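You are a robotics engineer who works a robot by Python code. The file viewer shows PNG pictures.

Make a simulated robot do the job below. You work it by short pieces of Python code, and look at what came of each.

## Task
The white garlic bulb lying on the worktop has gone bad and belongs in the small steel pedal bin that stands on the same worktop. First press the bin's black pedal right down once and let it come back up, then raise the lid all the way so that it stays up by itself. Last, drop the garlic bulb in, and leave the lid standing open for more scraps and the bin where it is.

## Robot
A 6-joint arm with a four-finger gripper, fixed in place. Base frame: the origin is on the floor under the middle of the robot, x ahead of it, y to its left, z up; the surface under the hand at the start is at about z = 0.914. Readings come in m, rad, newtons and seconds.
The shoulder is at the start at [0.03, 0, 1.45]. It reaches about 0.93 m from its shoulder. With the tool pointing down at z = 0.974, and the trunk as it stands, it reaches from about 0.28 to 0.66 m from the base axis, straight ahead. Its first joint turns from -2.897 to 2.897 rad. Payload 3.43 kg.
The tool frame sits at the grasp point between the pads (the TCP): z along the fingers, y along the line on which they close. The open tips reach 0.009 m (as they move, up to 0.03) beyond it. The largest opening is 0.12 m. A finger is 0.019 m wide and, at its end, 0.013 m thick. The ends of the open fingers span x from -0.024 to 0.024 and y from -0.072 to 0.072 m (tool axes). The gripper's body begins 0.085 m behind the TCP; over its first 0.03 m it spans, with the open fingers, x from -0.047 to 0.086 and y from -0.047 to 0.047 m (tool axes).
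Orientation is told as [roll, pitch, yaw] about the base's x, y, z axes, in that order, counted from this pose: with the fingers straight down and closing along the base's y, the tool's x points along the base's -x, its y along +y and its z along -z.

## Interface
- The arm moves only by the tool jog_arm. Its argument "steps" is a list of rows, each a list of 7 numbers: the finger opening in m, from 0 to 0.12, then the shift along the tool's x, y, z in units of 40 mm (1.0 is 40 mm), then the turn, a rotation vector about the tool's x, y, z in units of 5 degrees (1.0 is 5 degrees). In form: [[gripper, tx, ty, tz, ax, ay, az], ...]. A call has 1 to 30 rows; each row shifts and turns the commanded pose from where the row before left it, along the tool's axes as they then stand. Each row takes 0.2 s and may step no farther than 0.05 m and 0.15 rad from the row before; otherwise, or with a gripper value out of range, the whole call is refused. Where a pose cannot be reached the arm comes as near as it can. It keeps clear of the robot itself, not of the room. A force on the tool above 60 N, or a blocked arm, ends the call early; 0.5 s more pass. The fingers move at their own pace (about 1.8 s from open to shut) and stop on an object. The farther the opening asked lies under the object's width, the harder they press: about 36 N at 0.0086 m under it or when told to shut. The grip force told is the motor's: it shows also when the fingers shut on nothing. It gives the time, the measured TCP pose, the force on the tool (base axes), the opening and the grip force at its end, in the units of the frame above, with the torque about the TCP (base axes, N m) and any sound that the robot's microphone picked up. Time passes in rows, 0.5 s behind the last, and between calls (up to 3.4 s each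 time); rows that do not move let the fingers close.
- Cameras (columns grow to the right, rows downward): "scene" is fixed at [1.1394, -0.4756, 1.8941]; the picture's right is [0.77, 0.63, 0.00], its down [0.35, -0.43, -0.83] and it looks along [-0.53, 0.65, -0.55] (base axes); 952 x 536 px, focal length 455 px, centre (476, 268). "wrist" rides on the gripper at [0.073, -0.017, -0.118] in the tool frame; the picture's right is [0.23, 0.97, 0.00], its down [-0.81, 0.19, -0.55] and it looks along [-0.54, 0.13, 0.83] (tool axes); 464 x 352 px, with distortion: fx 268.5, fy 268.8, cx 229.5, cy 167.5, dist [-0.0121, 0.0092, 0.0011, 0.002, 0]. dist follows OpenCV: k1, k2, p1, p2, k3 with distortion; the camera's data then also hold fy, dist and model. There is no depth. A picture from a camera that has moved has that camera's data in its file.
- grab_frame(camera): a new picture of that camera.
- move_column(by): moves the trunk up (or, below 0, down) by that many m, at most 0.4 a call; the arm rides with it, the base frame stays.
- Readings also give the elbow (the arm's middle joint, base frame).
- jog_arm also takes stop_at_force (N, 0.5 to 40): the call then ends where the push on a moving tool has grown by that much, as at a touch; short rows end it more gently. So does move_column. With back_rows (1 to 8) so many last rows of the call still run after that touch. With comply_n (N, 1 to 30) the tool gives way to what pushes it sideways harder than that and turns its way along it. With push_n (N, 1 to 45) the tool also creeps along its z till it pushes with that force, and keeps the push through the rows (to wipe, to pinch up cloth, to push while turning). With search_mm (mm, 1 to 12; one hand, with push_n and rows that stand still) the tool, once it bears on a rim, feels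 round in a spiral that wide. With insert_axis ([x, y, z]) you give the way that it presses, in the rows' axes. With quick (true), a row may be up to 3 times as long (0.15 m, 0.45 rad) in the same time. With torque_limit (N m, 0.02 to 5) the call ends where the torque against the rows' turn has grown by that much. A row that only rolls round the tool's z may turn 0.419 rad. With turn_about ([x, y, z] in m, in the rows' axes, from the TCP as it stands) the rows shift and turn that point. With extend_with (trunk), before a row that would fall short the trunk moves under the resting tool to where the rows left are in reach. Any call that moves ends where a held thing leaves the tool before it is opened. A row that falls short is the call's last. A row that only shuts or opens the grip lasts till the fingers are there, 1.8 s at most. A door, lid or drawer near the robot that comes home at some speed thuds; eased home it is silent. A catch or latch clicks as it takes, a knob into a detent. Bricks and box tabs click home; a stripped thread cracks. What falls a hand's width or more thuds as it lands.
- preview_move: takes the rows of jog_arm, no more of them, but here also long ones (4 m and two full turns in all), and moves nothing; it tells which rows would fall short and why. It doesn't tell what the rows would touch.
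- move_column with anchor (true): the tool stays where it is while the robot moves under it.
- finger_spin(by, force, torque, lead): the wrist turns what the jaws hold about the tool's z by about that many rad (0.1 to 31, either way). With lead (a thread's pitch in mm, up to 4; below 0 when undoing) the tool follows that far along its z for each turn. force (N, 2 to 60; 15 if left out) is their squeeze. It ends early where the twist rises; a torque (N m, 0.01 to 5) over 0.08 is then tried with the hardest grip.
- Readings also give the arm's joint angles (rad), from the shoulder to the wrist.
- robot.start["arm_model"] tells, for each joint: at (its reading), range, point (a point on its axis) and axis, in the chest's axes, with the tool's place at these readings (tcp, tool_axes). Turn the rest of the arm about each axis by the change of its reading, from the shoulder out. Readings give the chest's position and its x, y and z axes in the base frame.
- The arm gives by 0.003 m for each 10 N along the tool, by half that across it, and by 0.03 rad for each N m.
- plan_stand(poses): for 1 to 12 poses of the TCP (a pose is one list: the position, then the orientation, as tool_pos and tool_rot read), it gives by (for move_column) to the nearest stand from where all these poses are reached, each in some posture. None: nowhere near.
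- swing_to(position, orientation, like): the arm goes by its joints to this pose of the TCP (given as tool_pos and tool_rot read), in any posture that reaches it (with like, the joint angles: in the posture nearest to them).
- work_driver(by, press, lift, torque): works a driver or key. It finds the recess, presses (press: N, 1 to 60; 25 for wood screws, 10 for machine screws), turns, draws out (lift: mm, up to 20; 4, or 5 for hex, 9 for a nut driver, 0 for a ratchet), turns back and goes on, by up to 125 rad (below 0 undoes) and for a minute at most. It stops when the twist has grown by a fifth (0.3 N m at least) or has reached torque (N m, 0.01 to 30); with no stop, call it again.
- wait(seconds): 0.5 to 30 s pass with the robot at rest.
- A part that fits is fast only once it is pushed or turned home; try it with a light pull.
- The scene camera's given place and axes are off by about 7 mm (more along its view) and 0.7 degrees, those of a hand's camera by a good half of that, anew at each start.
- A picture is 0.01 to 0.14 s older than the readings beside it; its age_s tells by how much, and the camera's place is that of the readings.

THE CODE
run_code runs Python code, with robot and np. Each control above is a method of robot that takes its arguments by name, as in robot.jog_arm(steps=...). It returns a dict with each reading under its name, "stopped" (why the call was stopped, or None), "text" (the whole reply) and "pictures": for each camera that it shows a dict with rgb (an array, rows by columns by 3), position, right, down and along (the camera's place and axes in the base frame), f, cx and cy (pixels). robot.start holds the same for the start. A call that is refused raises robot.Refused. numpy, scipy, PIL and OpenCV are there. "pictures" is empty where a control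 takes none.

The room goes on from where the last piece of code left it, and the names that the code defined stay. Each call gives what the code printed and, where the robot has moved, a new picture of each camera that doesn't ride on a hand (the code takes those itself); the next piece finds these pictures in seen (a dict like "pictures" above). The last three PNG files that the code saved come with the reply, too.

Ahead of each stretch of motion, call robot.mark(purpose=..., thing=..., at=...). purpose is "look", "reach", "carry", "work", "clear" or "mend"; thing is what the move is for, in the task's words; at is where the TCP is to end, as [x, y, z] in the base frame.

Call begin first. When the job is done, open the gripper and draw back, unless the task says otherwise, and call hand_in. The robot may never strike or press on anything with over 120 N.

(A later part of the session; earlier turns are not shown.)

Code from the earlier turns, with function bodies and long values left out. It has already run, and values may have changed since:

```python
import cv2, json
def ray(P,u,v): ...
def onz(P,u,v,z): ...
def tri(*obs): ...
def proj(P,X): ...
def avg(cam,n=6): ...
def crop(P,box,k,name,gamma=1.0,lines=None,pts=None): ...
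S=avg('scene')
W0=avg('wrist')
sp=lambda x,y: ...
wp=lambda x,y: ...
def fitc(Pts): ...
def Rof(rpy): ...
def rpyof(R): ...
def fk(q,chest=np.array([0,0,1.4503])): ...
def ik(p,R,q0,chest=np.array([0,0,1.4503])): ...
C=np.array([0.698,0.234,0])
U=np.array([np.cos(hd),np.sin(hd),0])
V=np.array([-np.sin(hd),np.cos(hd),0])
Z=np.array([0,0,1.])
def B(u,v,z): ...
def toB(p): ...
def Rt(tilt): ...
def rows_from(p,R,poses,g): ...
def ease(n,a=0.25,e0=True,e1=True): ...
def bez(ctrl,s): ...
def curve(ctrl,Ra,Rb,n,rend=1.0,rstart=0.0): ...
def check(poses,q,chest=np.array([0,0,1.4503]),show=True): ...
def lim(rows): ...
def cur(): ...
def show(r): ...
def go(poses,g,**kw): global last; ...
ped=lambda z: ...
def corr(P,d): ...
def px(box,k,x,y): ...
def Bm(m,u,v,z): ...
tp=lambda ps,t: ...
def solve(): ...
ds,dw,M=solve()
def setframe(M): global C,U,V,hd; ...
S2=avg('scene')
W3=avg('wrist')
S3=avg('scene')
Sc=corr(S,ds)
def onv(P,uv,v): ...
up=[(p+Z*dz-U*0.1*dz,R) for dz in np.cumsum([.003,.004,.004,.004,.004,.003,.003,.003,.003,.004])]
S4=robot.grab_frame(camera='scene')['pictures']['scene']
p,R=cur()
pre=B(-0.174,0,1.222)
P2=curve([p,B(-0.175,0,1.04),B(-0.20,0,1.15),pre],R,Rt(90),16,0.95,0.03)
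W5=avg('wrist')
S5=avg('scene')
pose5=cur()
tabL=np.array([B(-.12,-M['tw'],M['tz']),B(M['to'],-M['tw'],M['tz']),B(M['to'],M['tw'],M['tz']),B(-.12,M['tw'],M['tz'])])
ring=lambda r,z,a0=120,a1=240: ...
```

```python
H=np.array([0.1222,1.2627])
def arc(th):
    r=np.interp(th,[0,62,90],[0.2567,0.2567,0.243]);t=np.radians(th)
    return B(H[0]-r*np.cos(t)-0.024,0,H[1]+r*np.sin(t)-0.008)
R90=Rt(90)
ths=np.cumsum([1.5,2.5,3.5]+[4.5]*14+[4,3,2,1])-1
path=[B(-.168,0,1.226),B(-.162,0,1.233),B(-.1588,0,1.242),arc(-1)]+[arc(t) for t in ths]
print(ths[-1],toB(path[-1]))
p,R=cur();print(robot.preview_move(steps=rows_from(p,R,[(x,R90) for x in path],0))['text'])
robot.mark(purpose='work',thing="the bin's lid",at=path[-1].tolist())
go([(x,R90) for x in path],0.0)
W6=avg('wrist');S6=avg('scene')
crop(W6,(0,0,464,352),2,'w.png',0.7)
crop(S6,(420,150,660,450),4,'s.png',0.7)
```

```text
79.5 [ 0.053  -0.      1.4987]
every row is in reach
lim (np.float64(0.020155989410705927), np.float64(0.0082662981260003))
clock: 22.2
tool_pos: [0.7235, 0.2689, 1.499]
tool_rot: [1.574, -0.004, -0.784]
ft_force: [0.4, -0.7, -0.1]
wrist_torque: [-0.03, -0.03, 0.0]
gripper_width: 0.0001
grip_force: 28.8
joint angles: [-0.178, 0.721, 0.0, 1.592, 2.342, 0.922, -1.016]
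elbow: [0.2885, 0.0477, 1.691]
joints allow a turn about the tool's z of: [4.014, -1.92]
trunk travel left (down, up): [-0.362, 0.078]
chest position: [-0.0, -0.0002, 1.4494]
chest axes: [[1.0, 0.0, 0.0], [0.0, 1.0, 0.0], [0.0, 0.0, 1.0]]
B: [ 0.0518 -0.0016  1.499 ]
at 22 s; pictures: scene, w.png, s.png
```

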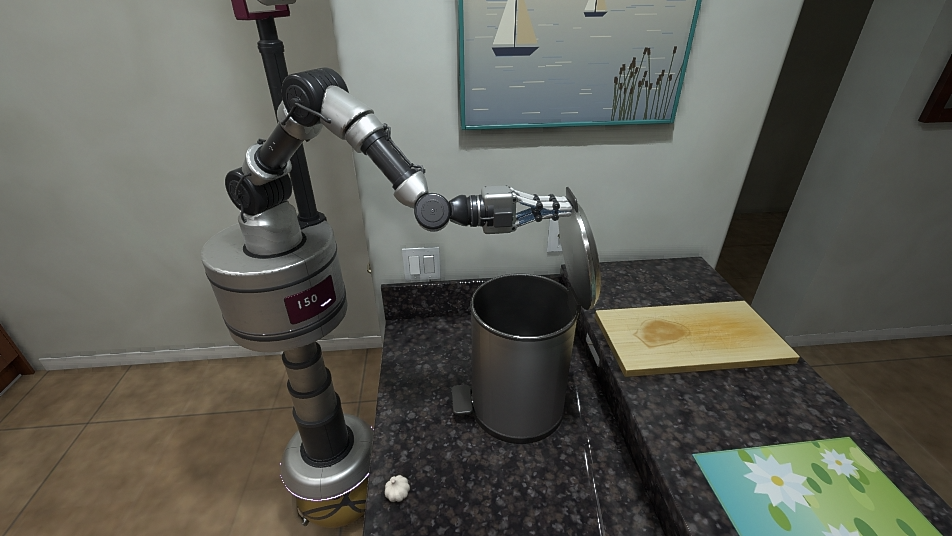

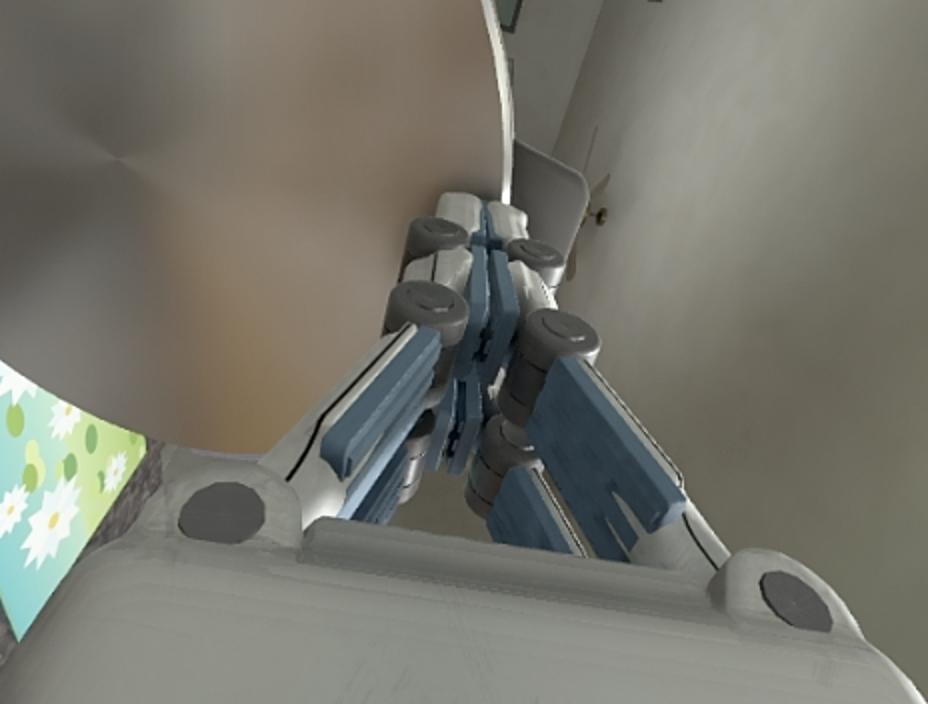

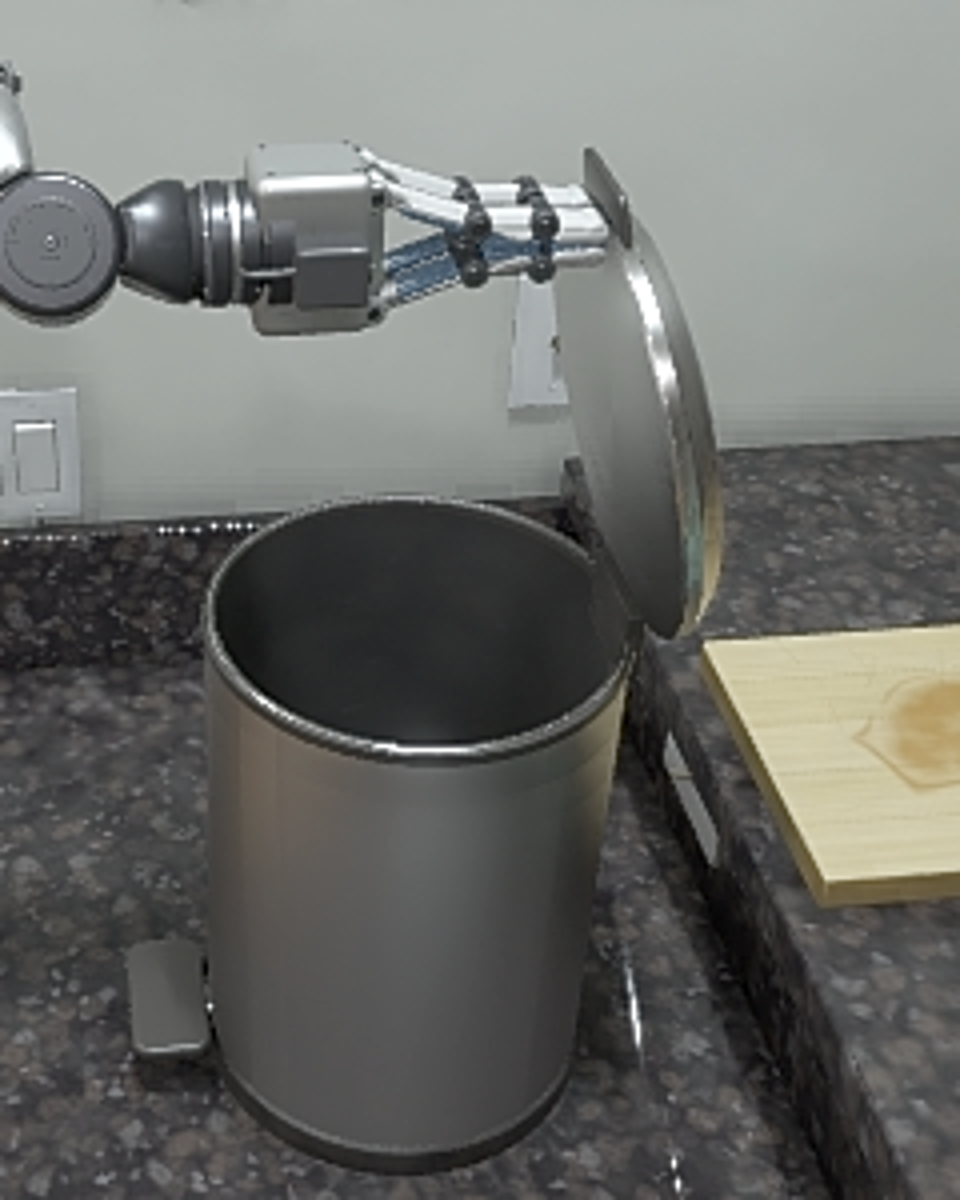

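```python
p,R=cur();off=p-arc(79.5)
path=[arc(t)+off for t in np.linspace(80.6,94,13)]
robot.mark(purpose='work',thing="the bin's lid",at=path[-1].tolist())
go([(x,R) for x in path],0.0,stop_at_force=2.0)
W7=avg('wrist');S7=avg('scene')
crop(W7,(0,0,464,352),2,'w.png',0.7)
crop(S7,(440,150,700,450),4,'s.png',0.7)
```

```text
lim (np.float64(0.004851051984176637), np.float64(0.0))
clock: 25.6
tool_pos: [0.7667, 0.3123, 1.4972]
tool_rot: [1.574, -0.004, -0.784]
ft_force: [-1.3, -0.1, -0.4]
wrist_torque: [0.0, 0.0, -0.01]
gripper_width: 0.0001
grip_force: 28.8
joint angles: [-0.239, 0.852, 0.0, 1.339, 2.332, 0.803, -0.942]
elbow: [0.3132, 0.07, 1.659]
joints allow a turn about the tool's z of: [3.84, -1.92]
trunk travel left (down, up): [-0.362, 0.078]
chest position: [-0.0001, -0.0004, 1.4494]
chest axes: [[1.0, 0.0, 0.0001], [0.0, 1.0, 0.0001], [-0.0001, -0.0001, 1.0]]
stopped in row 13: the force on the tool changed by as much as was asked; the commanded pose now lies on the row's line, as far along as the tool got
B: [ 0.1131 -0.0014  1.4972]
at 26 s; pictures: scene, w.png, s.png
```

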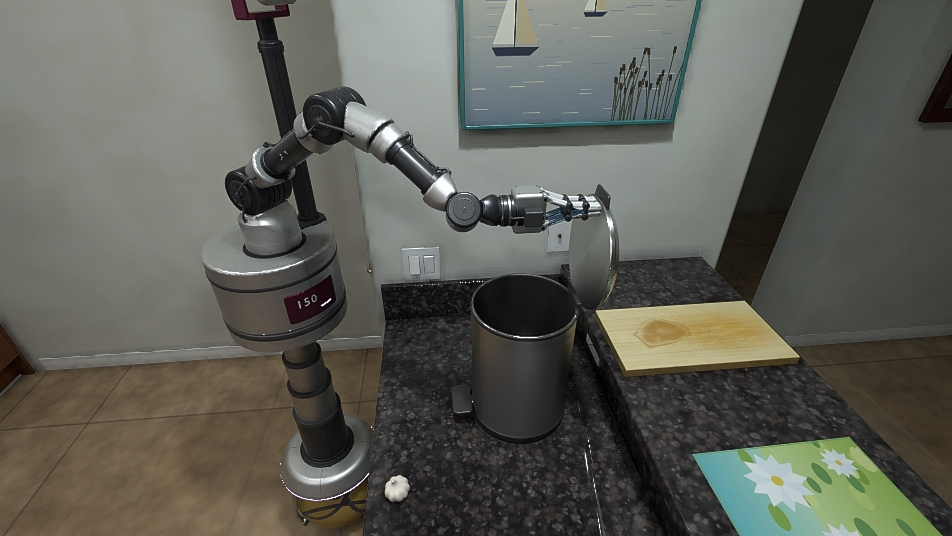

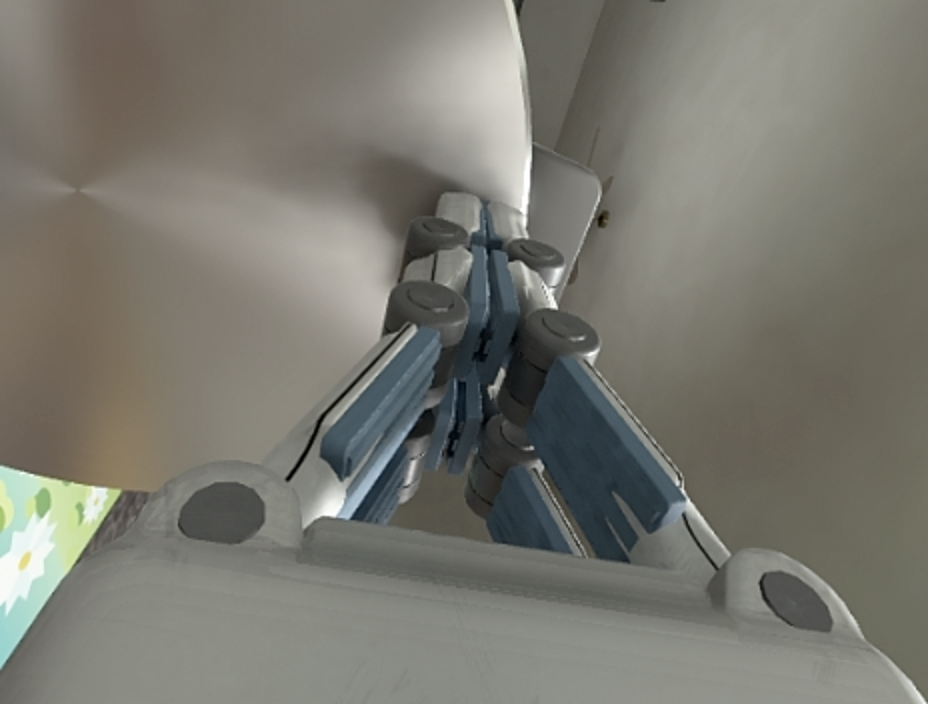

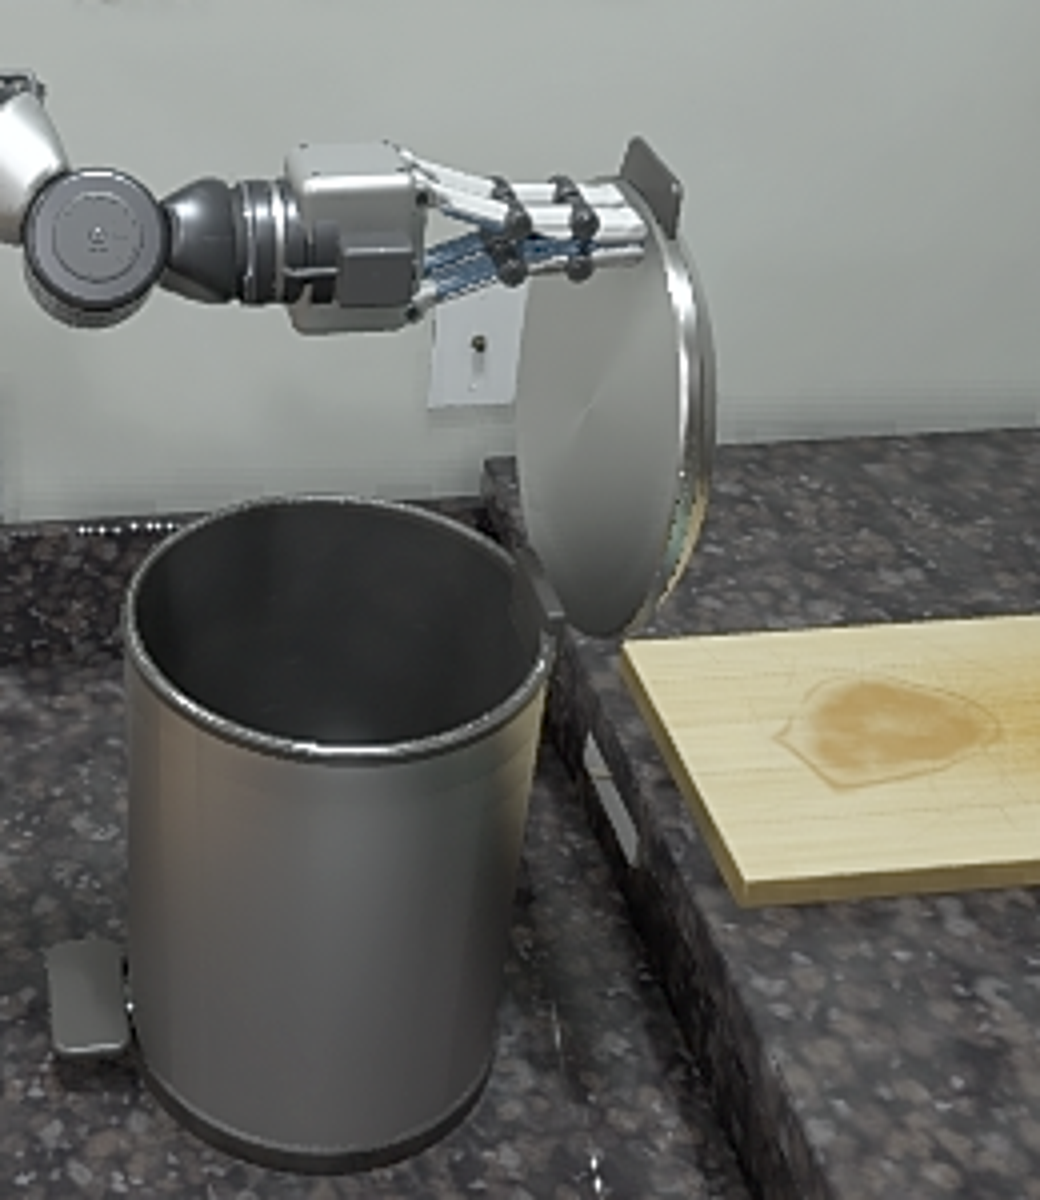

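```python
r=robot.wait(seconds=0.5);print(r['text'])
S8=avg('scene');W8=avg('wrist')
for nm,uv,v in (('far',px((440,150),4,638,135),M['tw']),('near',px((440,150),4,683,183),-M['tw'])):
    b=onv(Sc,uv,v);print(nm,b,np.degrees(np.arctan2(b[2]-H[1],H[0]-b[0])))
for nm,uv,v in (('far',px((420,150),4,590,146),M['tw']),('near',px((420,150),4,624,195),-M['tw'])):
    b=onv(Sc,uv,v);print('before',nm,b,np.degrees(np.arctan2(b[2]-H[1],H[0]-b[0])))
def shift(A,Bb,box):
    g=lambda P:cv2.cvtColor(P['rgb'],cv2.COLOR_RGB2GRAY).astype(np.float32)[box[1]:box[3],box[0]:box[2]]
    wm=np.eye(2,3,dtype=np.float32);cc,wm=cv2.findTransformECC(g(A),g(Bb),wm,cv2.MOTION_TRANSLATION);return wm[:,2],cc
print('rim',shift(S6,S8,(465,295,560,350)),'lid',shift(S7,S8,(603,185,625,255)))
crop(S8,(550,175,640,330),8,'s.png',0.7)
crop(W8,(180,50,330,170),8,'w.png',0.8)
```

```text
clock: 26.1
tool_pos: [0.7667, 0.3129, 1.4981]
tool_rot: [1.574, -0.004, -0.784]
ft_force: [-0.1, 1.0, 0.5]
mean force: [0.02, -0.27, 0.05]
wrist_torque: [0.0, 0.01, 0.01]
gripper_width: 0.0001
grip_force: 28.9
joint angles: [-0.239, 0.85, 0.0, 1.339, 2.33, 0.803, -0.941]
elbow: [0.315, 0.0665, 1.657]
trunk travel left (down, up): [-0.362, 0.078]
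chest position: [-0.0, -0.0003, 1.4494]
chest axes: [[1.0, 0.0, 0.0], [0.0, 1.0, 0.0], [0.0, 0.0, 1.0]]
far [0.1499 0.0337 1.5319] 95.86605748790701
near [ 0.1499 -0.0337  1.5349] 95.8100171424273
before far [0.0828 0.0337 1.5286] 81.56563712712514
before near [ 0.0815 -0.0337  1.5316] 81.38731532275432
rim (array([-0.0007,  0.0023], dtype=float32), 0.9988020019455034) lid (array([-0.0048,  0.0133], dtype=float32), 0.9999544122590197)
at 26 s; pictures: scene, s.png, w.png
```

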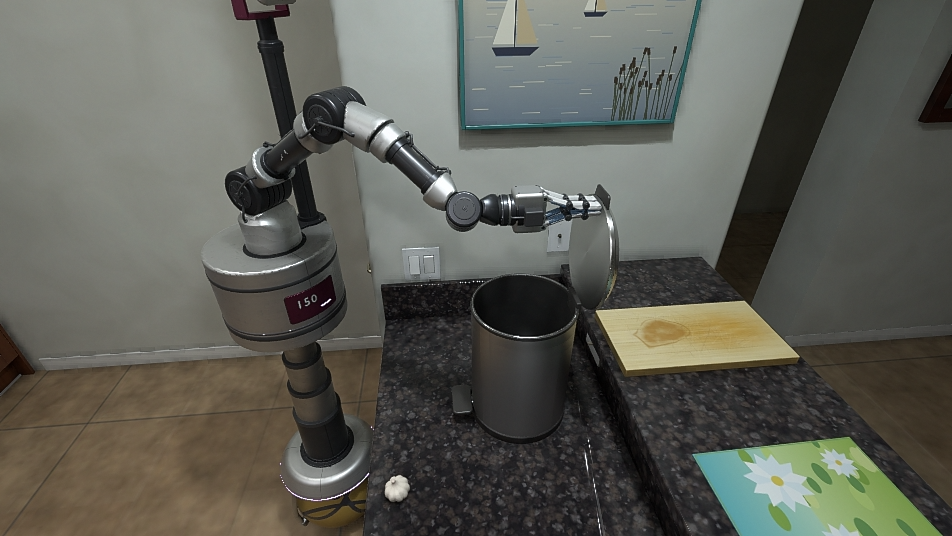

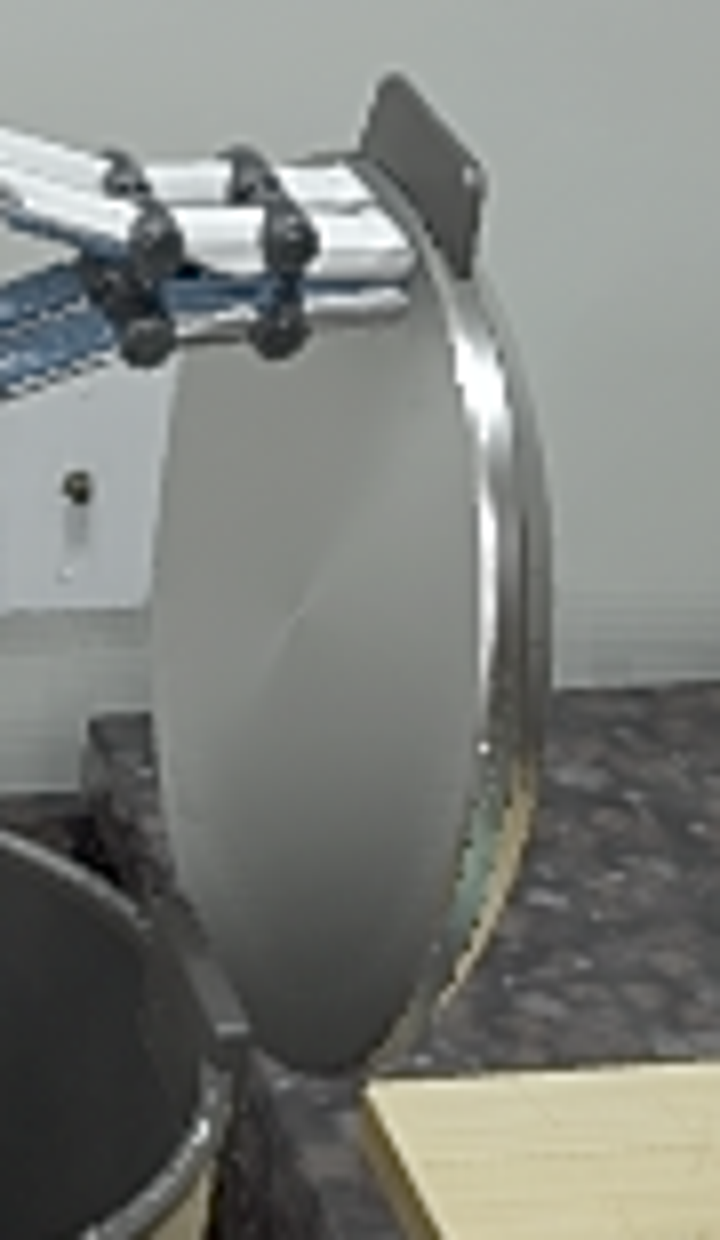

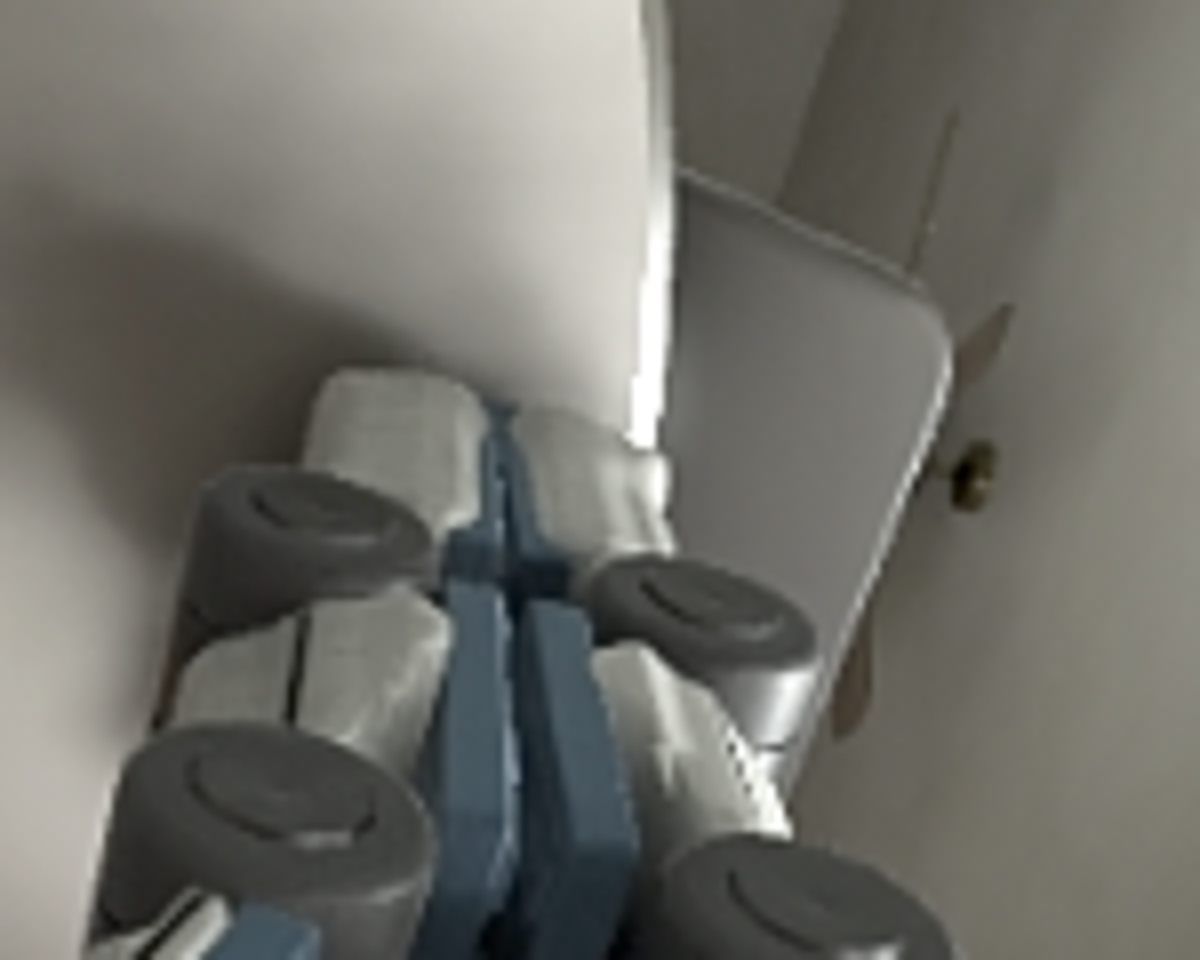

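```python
last=r;p,R=cur()
path=[p+(U-0.1*Z)*0.0015*(i+1) for i in range(6)]
robot.mark(purpose='work',thing="the bin's lid",at=path[-1].tolist())
go([(x,R) for x in path],0.0,stop_at_force=2.8)
W9=avg('wrist');S9=avg('scene')
print('rim',shift(S8,S9,(465,295,560,350)),'lid',shift(S8,S9,(606,215,625,275)))
crop(S9,(550,175,640,330),8,'s.png',0.7)
crop(W9,(180,50,330,170),6,'w.png',0.8)
```

```text
lim (np.float64(0.0015074813431682208), np.float64(0.0))
clock: 27.1
tool_pos: [0.7668, 0.3129, 1.4983]
tool_rot: [1.574, -0.004, -0.784]
ft_force: [-0.6, 0.1, 0.0]
wrist_torque: [0.01, 0.01, -0.01]
gripper_width: 0.0001
grip_force: 29.0
joint angles: [-0.239, 0.85, 0.0, 1.339, 2.33, 0.803, -0.941]
elbow: [0.315, 0.0665, 1.657]
joints allow a turn about the tool's z of: [3.84, -1.92]
trunk travel left (down, up): [-0.362, 0.078]
chest position: [-0.0001, -0.0004, 1.4494]
chest axes: [[1.0, 0.0, 0.0001], [0.0, 1.0, 0.0001], [-0.0001, -0.0001, 1.0]]
stopped in row 3: the force on the tool changed by as much as was asked; the commanded pose now lies on the row's line, as far along as the tool got
B: [ 0.1136 -0.0011  1.4983]
rim (array([-0.0139, -0.003 ], dtype=float32), 0.9998247820165977) lid (array([ 0.0028, -0.0006], dtype=float32), 0.9999865951309579)
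at 27 s; pictures: scene, s.png, w.png
```

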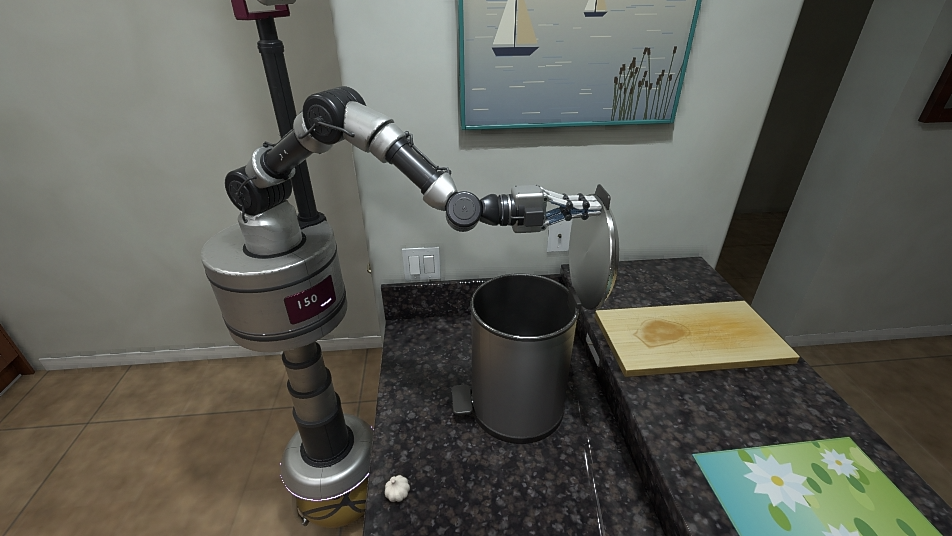

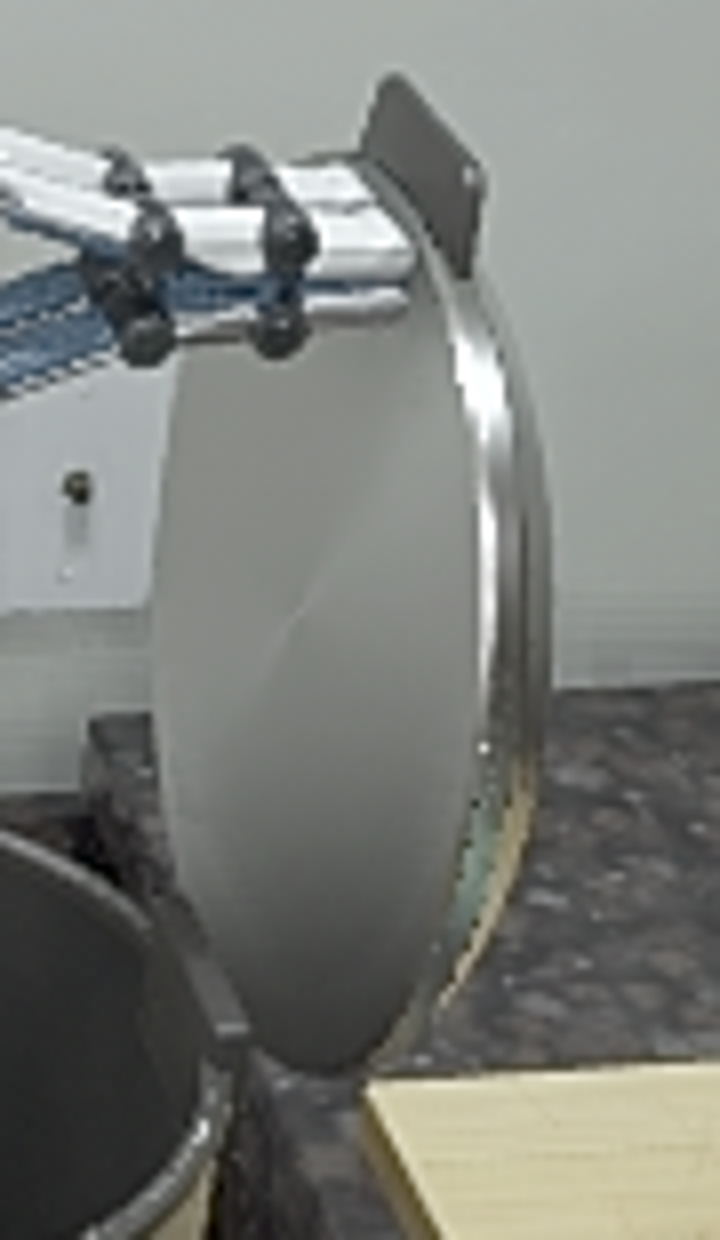

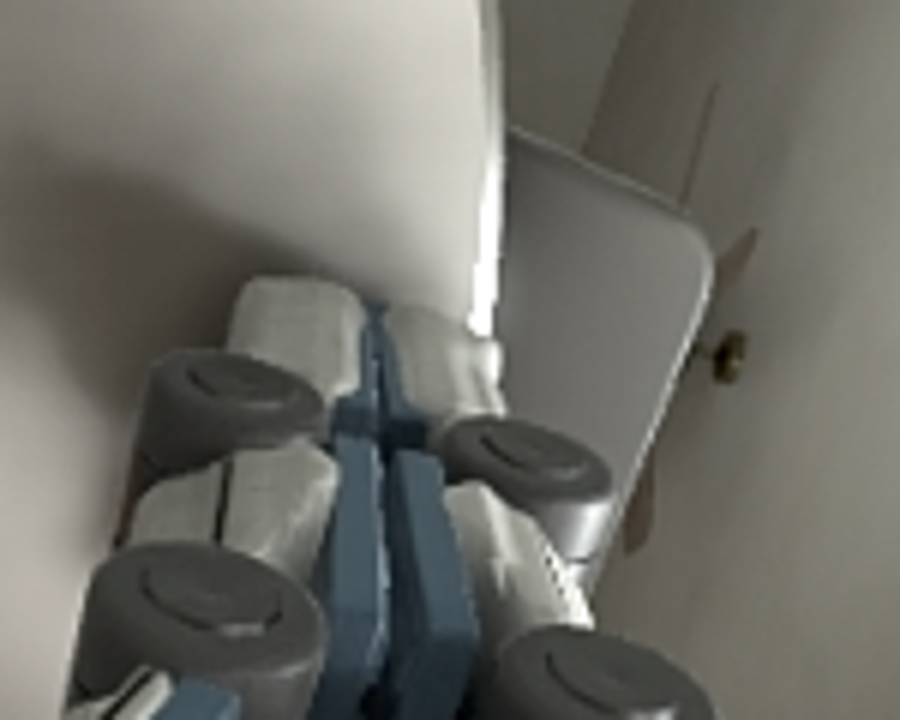

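```python
G=np.array([0.622,-0.142,0.933])
print(onz(Sc,*px((360,240),4,149,995),.933),onz(corr(W0,dw),*px((60,50),4,301,119),.933))
p,R=cur();Rg=Rt(0)
hov=np.array([G[0],G[1],1.02])
P4=curve([p,B(-0.12,0,1.50),np.array([G[0]-0.03,G[1]+0.01,1.35]),hov],R,Rg,24,0.88,0.04)
q=check(P4,np.array(last['joint angles']))
ext=[(np.array([G[0],G[1],0.943]),Rg)]
q=check(ext,q)
print(lim(rows_from(p,R,P4,0.09)),robot.preview_move(steps=rows_from(p,R,P4+ext,0.09))['text'])
```

```text
[ 0.6267 -0.1448  0.933 ] [ 0.6177 -0.1393  0.933 ]
[ 0.106 -0.001  1.498] [-0.23  0.83  1.37  2.34  0.82 -0.95] dq 0.03 err 0.0000 wrist [-0.14 -0.    1.5 ]
[ 0.092 -0.001  1.498] [-0.22  0.8   1.43  2.34  0.85 -0.97] dq 0.06 err 0.0000 wrist [-0.16 -0.    1.5 ]
[ 0.072 -0.003  1.497] [-0.2   0.75  1.51  2.31  0.86 -0.97] dq 0.08 err 0.0000 wrist [-0.18 -0.    1.5 ]
[ 0.045 -0.006  1.494] [-0.16  0.68  1.59  2.24  0.83 -0.93] dq 0.08 err 0.0000 wrist [-0.2  -0.01  1.52]
[ 0.012 -0.012  1.489] [-0.12  0.61  1.68  2.13  0.8  -0.87] dq 0.11 err 0.0000 wrist [-0.23 -0.01  1.53]
[-0.026 -0.022  1.48 ] [-0.06  0.55  1.74  1.98  0.77 -0.77] dq 0.15 err 0.0000 wrist [-0.26 -0.02  1.55]
[-0.062 -0.034  1.467] [-0.    0.5   1.79  1.81  0.74 -0.67] dq 0.16 err 0.0000 wrist [-0.29 -0.03  1.56]
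[-0.096 -0.048  1.452] [ 0.05  0.47  1.81  1.64  0.73 -0.56] dq 0.17 err 0.0000 wrist [-0.32 -0.05  1.56]
[-0.128 -0.063  1.434] [ 0.11  0.46  1.81  1.47  0.72 -0.46] dq 0.17 err 0.0000 wrist [-0.34 -0.06  1.57]
[-0.158 -0.08   1.413] [ 0.16  0.47  1.8   1.31  0.72 -0.36] dq 0.16 err 0.0000 wrist [-0.35 -0.08  1.57]
[-0.186 -0.096  1.389] [ 0.2   0.5   1.78  1.16  0.72 -0.27] dq 0.15 err 0.0000 wrist [-0.37 -0.1   1.56]
[-0.211 -0.113  1.363] [ 0.23  0.54  1.74  1.01  0.71 -0.19] dq 0.15 err 0.0000 wrist [-0.37 -0.11  1.55]
[-0.233 -0.13   1.334] [ 0.25  0.59  1.7   0.87  0.71 -0.1 ] dq 0.14 err 0.0000 wrist [-0.38 -0.13  1.54]
[-0.252 -0.146  1.303] [ 0.27  0.65  1.65  0.73  0.7  -0.02] dq 0.14 err 0.0000 wrist [-0.37 -0.15  1.52]
[-0.269 -0.161  1.27 ] [0.27 0.72 1.59 0.59 0.7  0.08] dq 0.14 err 0.0000 wrist [-0.37 -0.16  1.5 ]
[-0.283 -0.174  1.235] [0.27 0.81 1.53 0.44 0.7  0.19] dq 0.14 err 0.0000 wrist [-0.36 -0.17  1.47]
[-0.294 -0.187  1.198] [0.26 0.9  1.44 0.3  0.71 0.31] dq 0.14 err 0.0000 wrist [-0.35 -0.19  1.44]
[-0.302 -0.197  1.161] [0.25 1.   1.34 0.16 0.74 0.42] dq 0.14 err 0.0000 wrist [-0.33 -0.2   1.41]
[-0.307 -0.206  1.122] [0.23 1.12 1.22 0.03 0.78 0.54] dq 0.13 err 0.0000 wrist [-0.31 -0.21  1.37]
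[-0.31  -0.212  1.089] [0.23 1.21 1.14 0.   0.79 0.56] dq 0.09 err 0.0000 wrist [-0.31 -0.21  1.34]
[-0.311 -0.216  1.062] [0.23 1.28 1.09 0.   0.78 0.55] dq 0.07 err 0.0000 wrist [-0.31 -0.22  1.31]
[-0.311 -0.219  1.041] [0.23 1.33 1.04 0.   0.77 0.55] dq 0.05 err 0.0000 wrist [-0.31 -0.22  1.29]
[-0.31  -0.22   1.027] [0.24 1.37 1.   0.   0.77 0.55] dq 0.04 err 0.0000 wrist [-0.31 -0.22  1.28]
[-0.31  -0.221  1.02 ] [0.24 1.39 0.98 0.   0.77 0.55] dq 0.02 err 0.0000 wrist [-0.31 -0.22  1.27]
[-0.31  -0.221  0.943] [0.24 1.62 0.73 0.   0.79 0.55] dq 0.25 err 0.0000 wrist [-0.31 -0.22  1.19]
(np.float64(0.039974935865858235), np.float64(0.0977646576778365)) every row is in reach
at 27 s; pictures: scene
```

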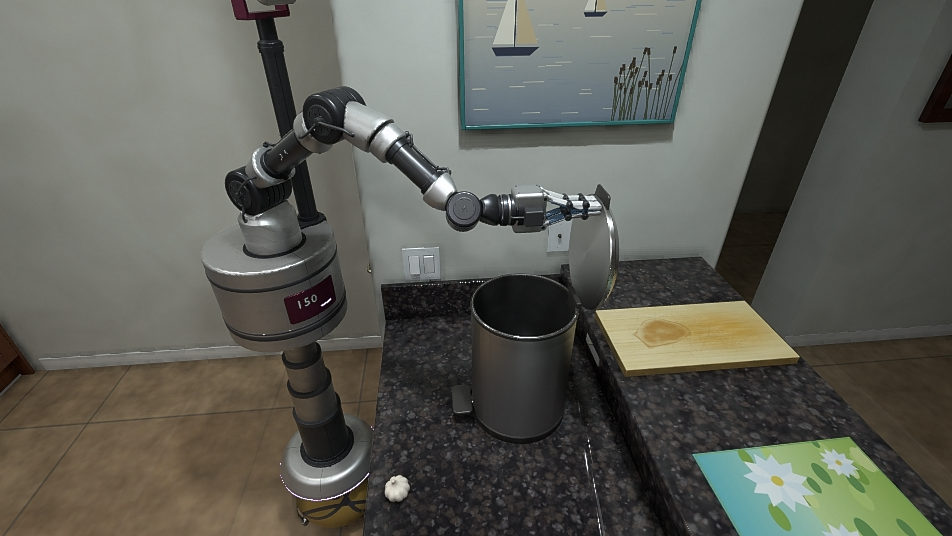

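```python
robot.mark(purpose='reach',thing="the white garlic bulb",at=hov.tolist())
go(P4,[0.0]*4+[0.09]*20)
W10=avg('wrist');S10=avg('scene');pose10=cur()
print('rim',shift(S8,S10,(465,295,560,350)),'lid',shift(S8,S10,(606,215,625,275)))
crop(corr(W10,dw),(0,0,464,352),3,'w.png',1.0,None,[G])
crop(corr(S10,ds),(340,400,460,536),7,'s.png',0.8,None,[G,pose10[0]])
```

```text
lim (np.float64(0.039974935865858235), np.float64(0.0977646576778365))
clock: 32.4
tool_pos: [0.6175, -0.1408, 1.0194]
tool_rot: [0.001, 0.009, -0.788]
ft_force: [0.0, 0.5, 0.9]
wrist_torque: [-0.05, 0.01, 0.0]
gripper_width: 0.0897
grip_force: 0.0
joint angles: [0.236, 1.386, 0.0, 1.0, 0.007, 0.763, 0.548]
elbow: [0.3748, -0.085, 1.4776]
joints allow a turn about the tool's z of: [2.443, -3.491]
trunk travel left (down, up): [-0.362, 0.078]
chest position: [-0.0001, -0.0003, 1.4494]
chest axes: [[1.0, 0.0, 0.0001], [0.0, 1.0, 0.0], [-0.0001, 0.0, 1.0]]
B: [-0.3125 -0.2168  1.0194]
rim (array([ 0.0823, -0.0183], dtype=float32), 0.9896383825103131) lid (array([-0.0019, -0.0296], dtype=float32), 0.9994427766741757)
at 32 s; pictures: scene, w.png, s.png
```

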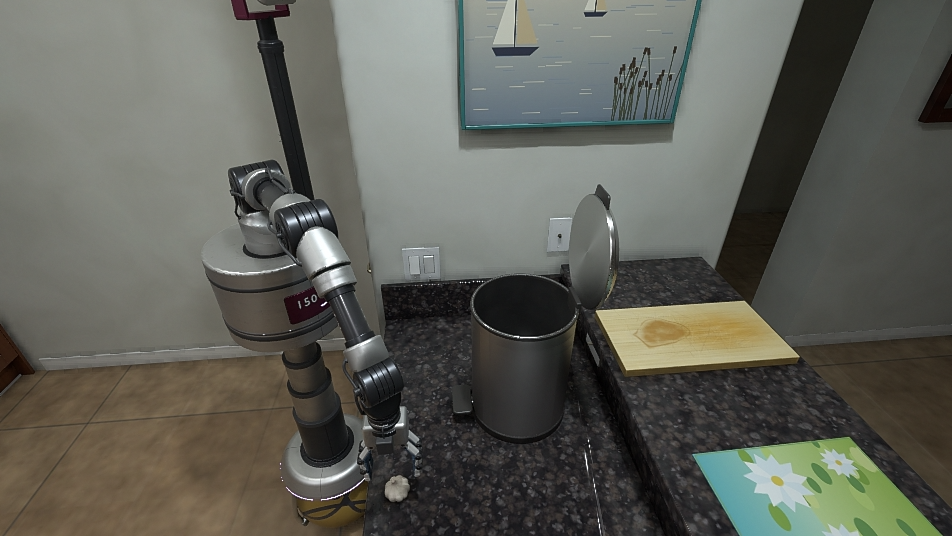

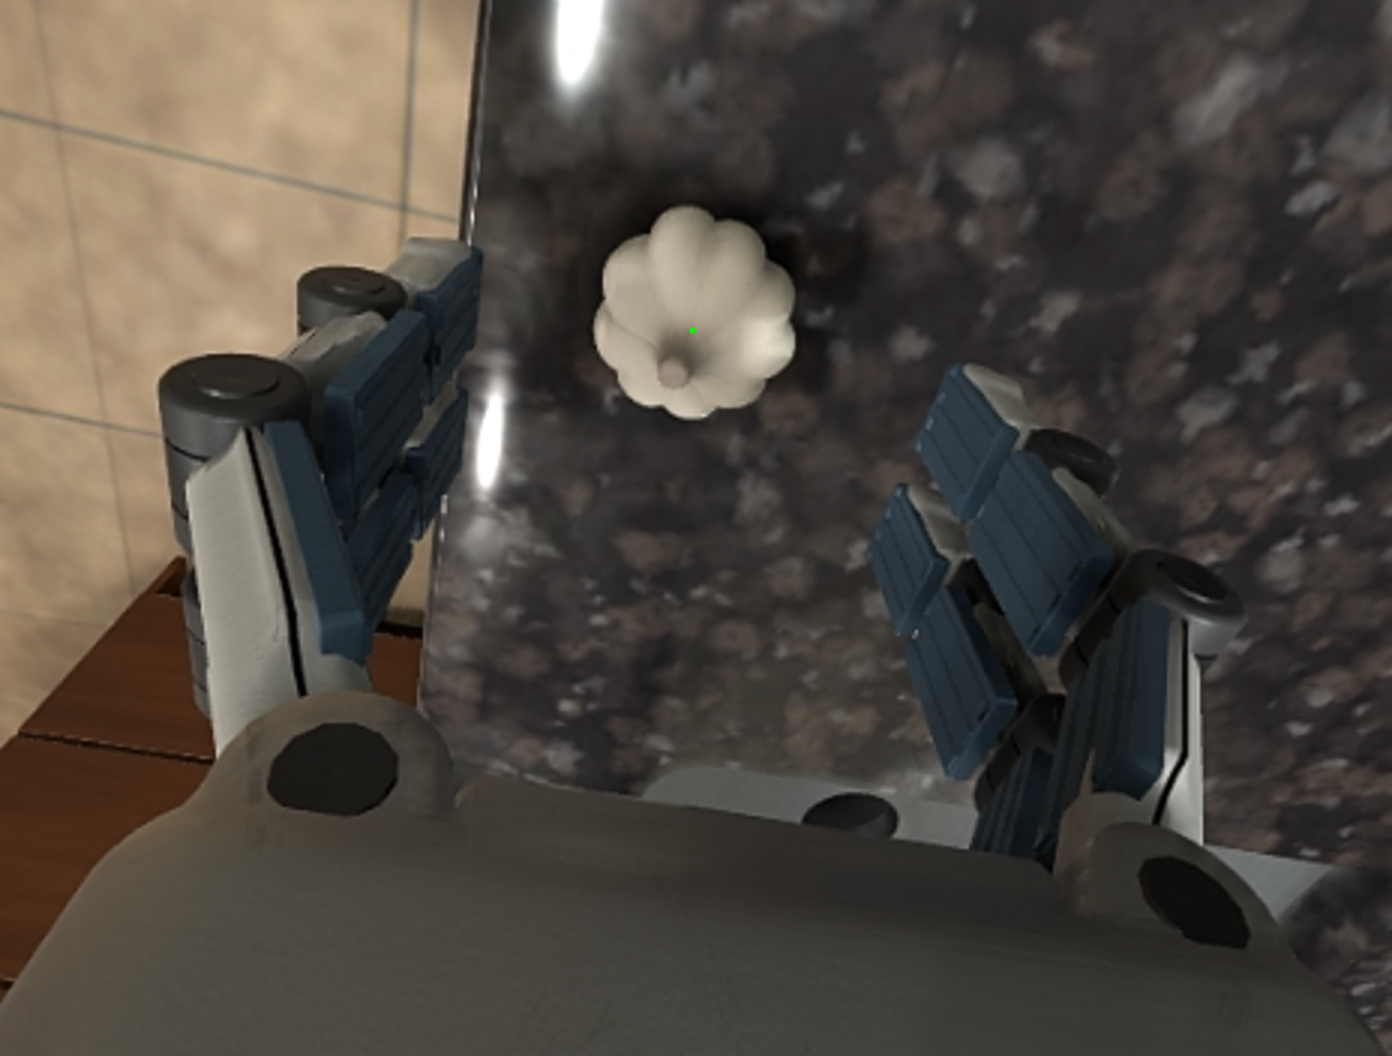

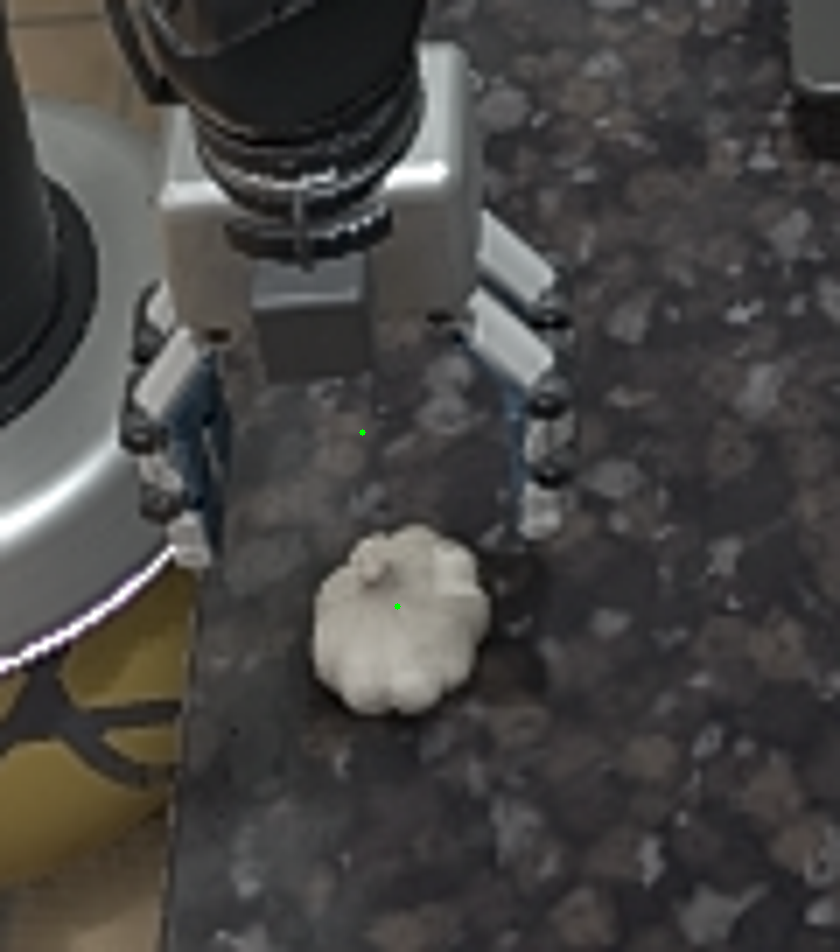

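```python
Wc=corr(W10,dw)
g,e=tri((Wc,*px((0,0),3,696,313)),(Sc,*px((340,400),7,401,620)));print(g,e,toB(g))
print('stem',tri((Wc,*px((0,0),3,673,373)),(Sc,*px((340,400),7,371,574))))
for z in (.925,.93,.935):
    c=fitc([onz(Wc,*px((0,0),3,*uv),z) for uv in [(685,205),(750,226),(793,288),(793,352),(750,402),(693,419),(630,397),(594,330),(607,260)]]);print(z,c,toB(np.r_[c[0],z]))
p,R=cur()
for uv in ((953,366),(483,251)):
    o,d=ray(Wc,*px((0,0),3,*uv));o=R.T@(o-p);d=R.T@d;print('tip',o+d*(0.024-o[0])/d[0])
```

```text
[ 0.6213 -0.1407  0.923 ] [0.0003252955370111987, 0.00032529553701112976] [-0.3098 -0.2195  0.923 ]
stem (array([ 0.6207, -0.1478,  0.9568]), [0.0007147404836857546, 0.0007147404836857188])
0.925 (array([ 0.6227, -0.1416]), np.float64(0.029320496763924776), np.float64(0.000872462864024348)) [-0.3094 -0.2211  0.925 ]
0.93 (array([ 0.6211, -0.1407]), np.float64(0.028636155508729017), np.float64(0.0008520995551663552)) [-0.3099 -0.2193  0.93  ]
0.935 (array([ 0.6196, -0.1398]), np.float64(0.027951814253541273), np.float64(0.0008317362463083766)) [-0.3104 -0.2176  0.935 ]
tip [0.024  0.0454 0.0215]
tip [ 0.024  -0.0433  0.0247]
at 32 s; pictures: none, as the robot has not moved
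```

```python
p,R=cur();gp=np.array([0.6212,-0.1408,0.9485])
robot.mark(purpose='reach',thing="the white garlic bulb",at=gp.tolist())
P5=curve([p,np.array([gp[0],gp[1],0.99]),gp],R,Rg,7)
go(P5+[(gp,Rg)]*2,[0.09,0.085,0.08,0.08,0.075,0.075,0.075,0.046,0.046])
W11=avg('wrist',3)
crop(W11,(0,0,464,352),2,'w.png',1.0)
p,R=cur()
drop=B(-0.012,0,1.215);Rd=Rt(14)
```

```text
lim (np.float64(0.012494484898169322), np.float64(0.0016107567161680295))
clock: 35.5
tool_pos: [0.622, -0.1418, 0.947]
tool_rot: [-0.002, -0.002, -0.788]
ft_force: [0.7, 0.9, -0.2]
mean force: [-0.22, 0.09, 0.36]
wrist_torque: [-0.05, 0.01, 0.01]
gripper_width: 0.0535
grip_force: 20.8
joint angles: [0.234, 1.604, 0.0, 0.761, -0.003, 0.775, 0.559]
elbow: [0.3706, -0.0819, 1.4043]
joints allow a turn about the tool's z of: [2.443, -3.491]
trunk travel left (down, up): [-0.362, 0.078]
chest position: [-0.0, -0.0003, 1.4494]
chest axes: [[1.0, 0.0, 0.0], [0.0, 1.0, 0.0], [0.0, 0.0, 1.0]]
B: [-0.3101 -0.2207  0.947 ]
at 36 s; pictures: scene, w.png
```

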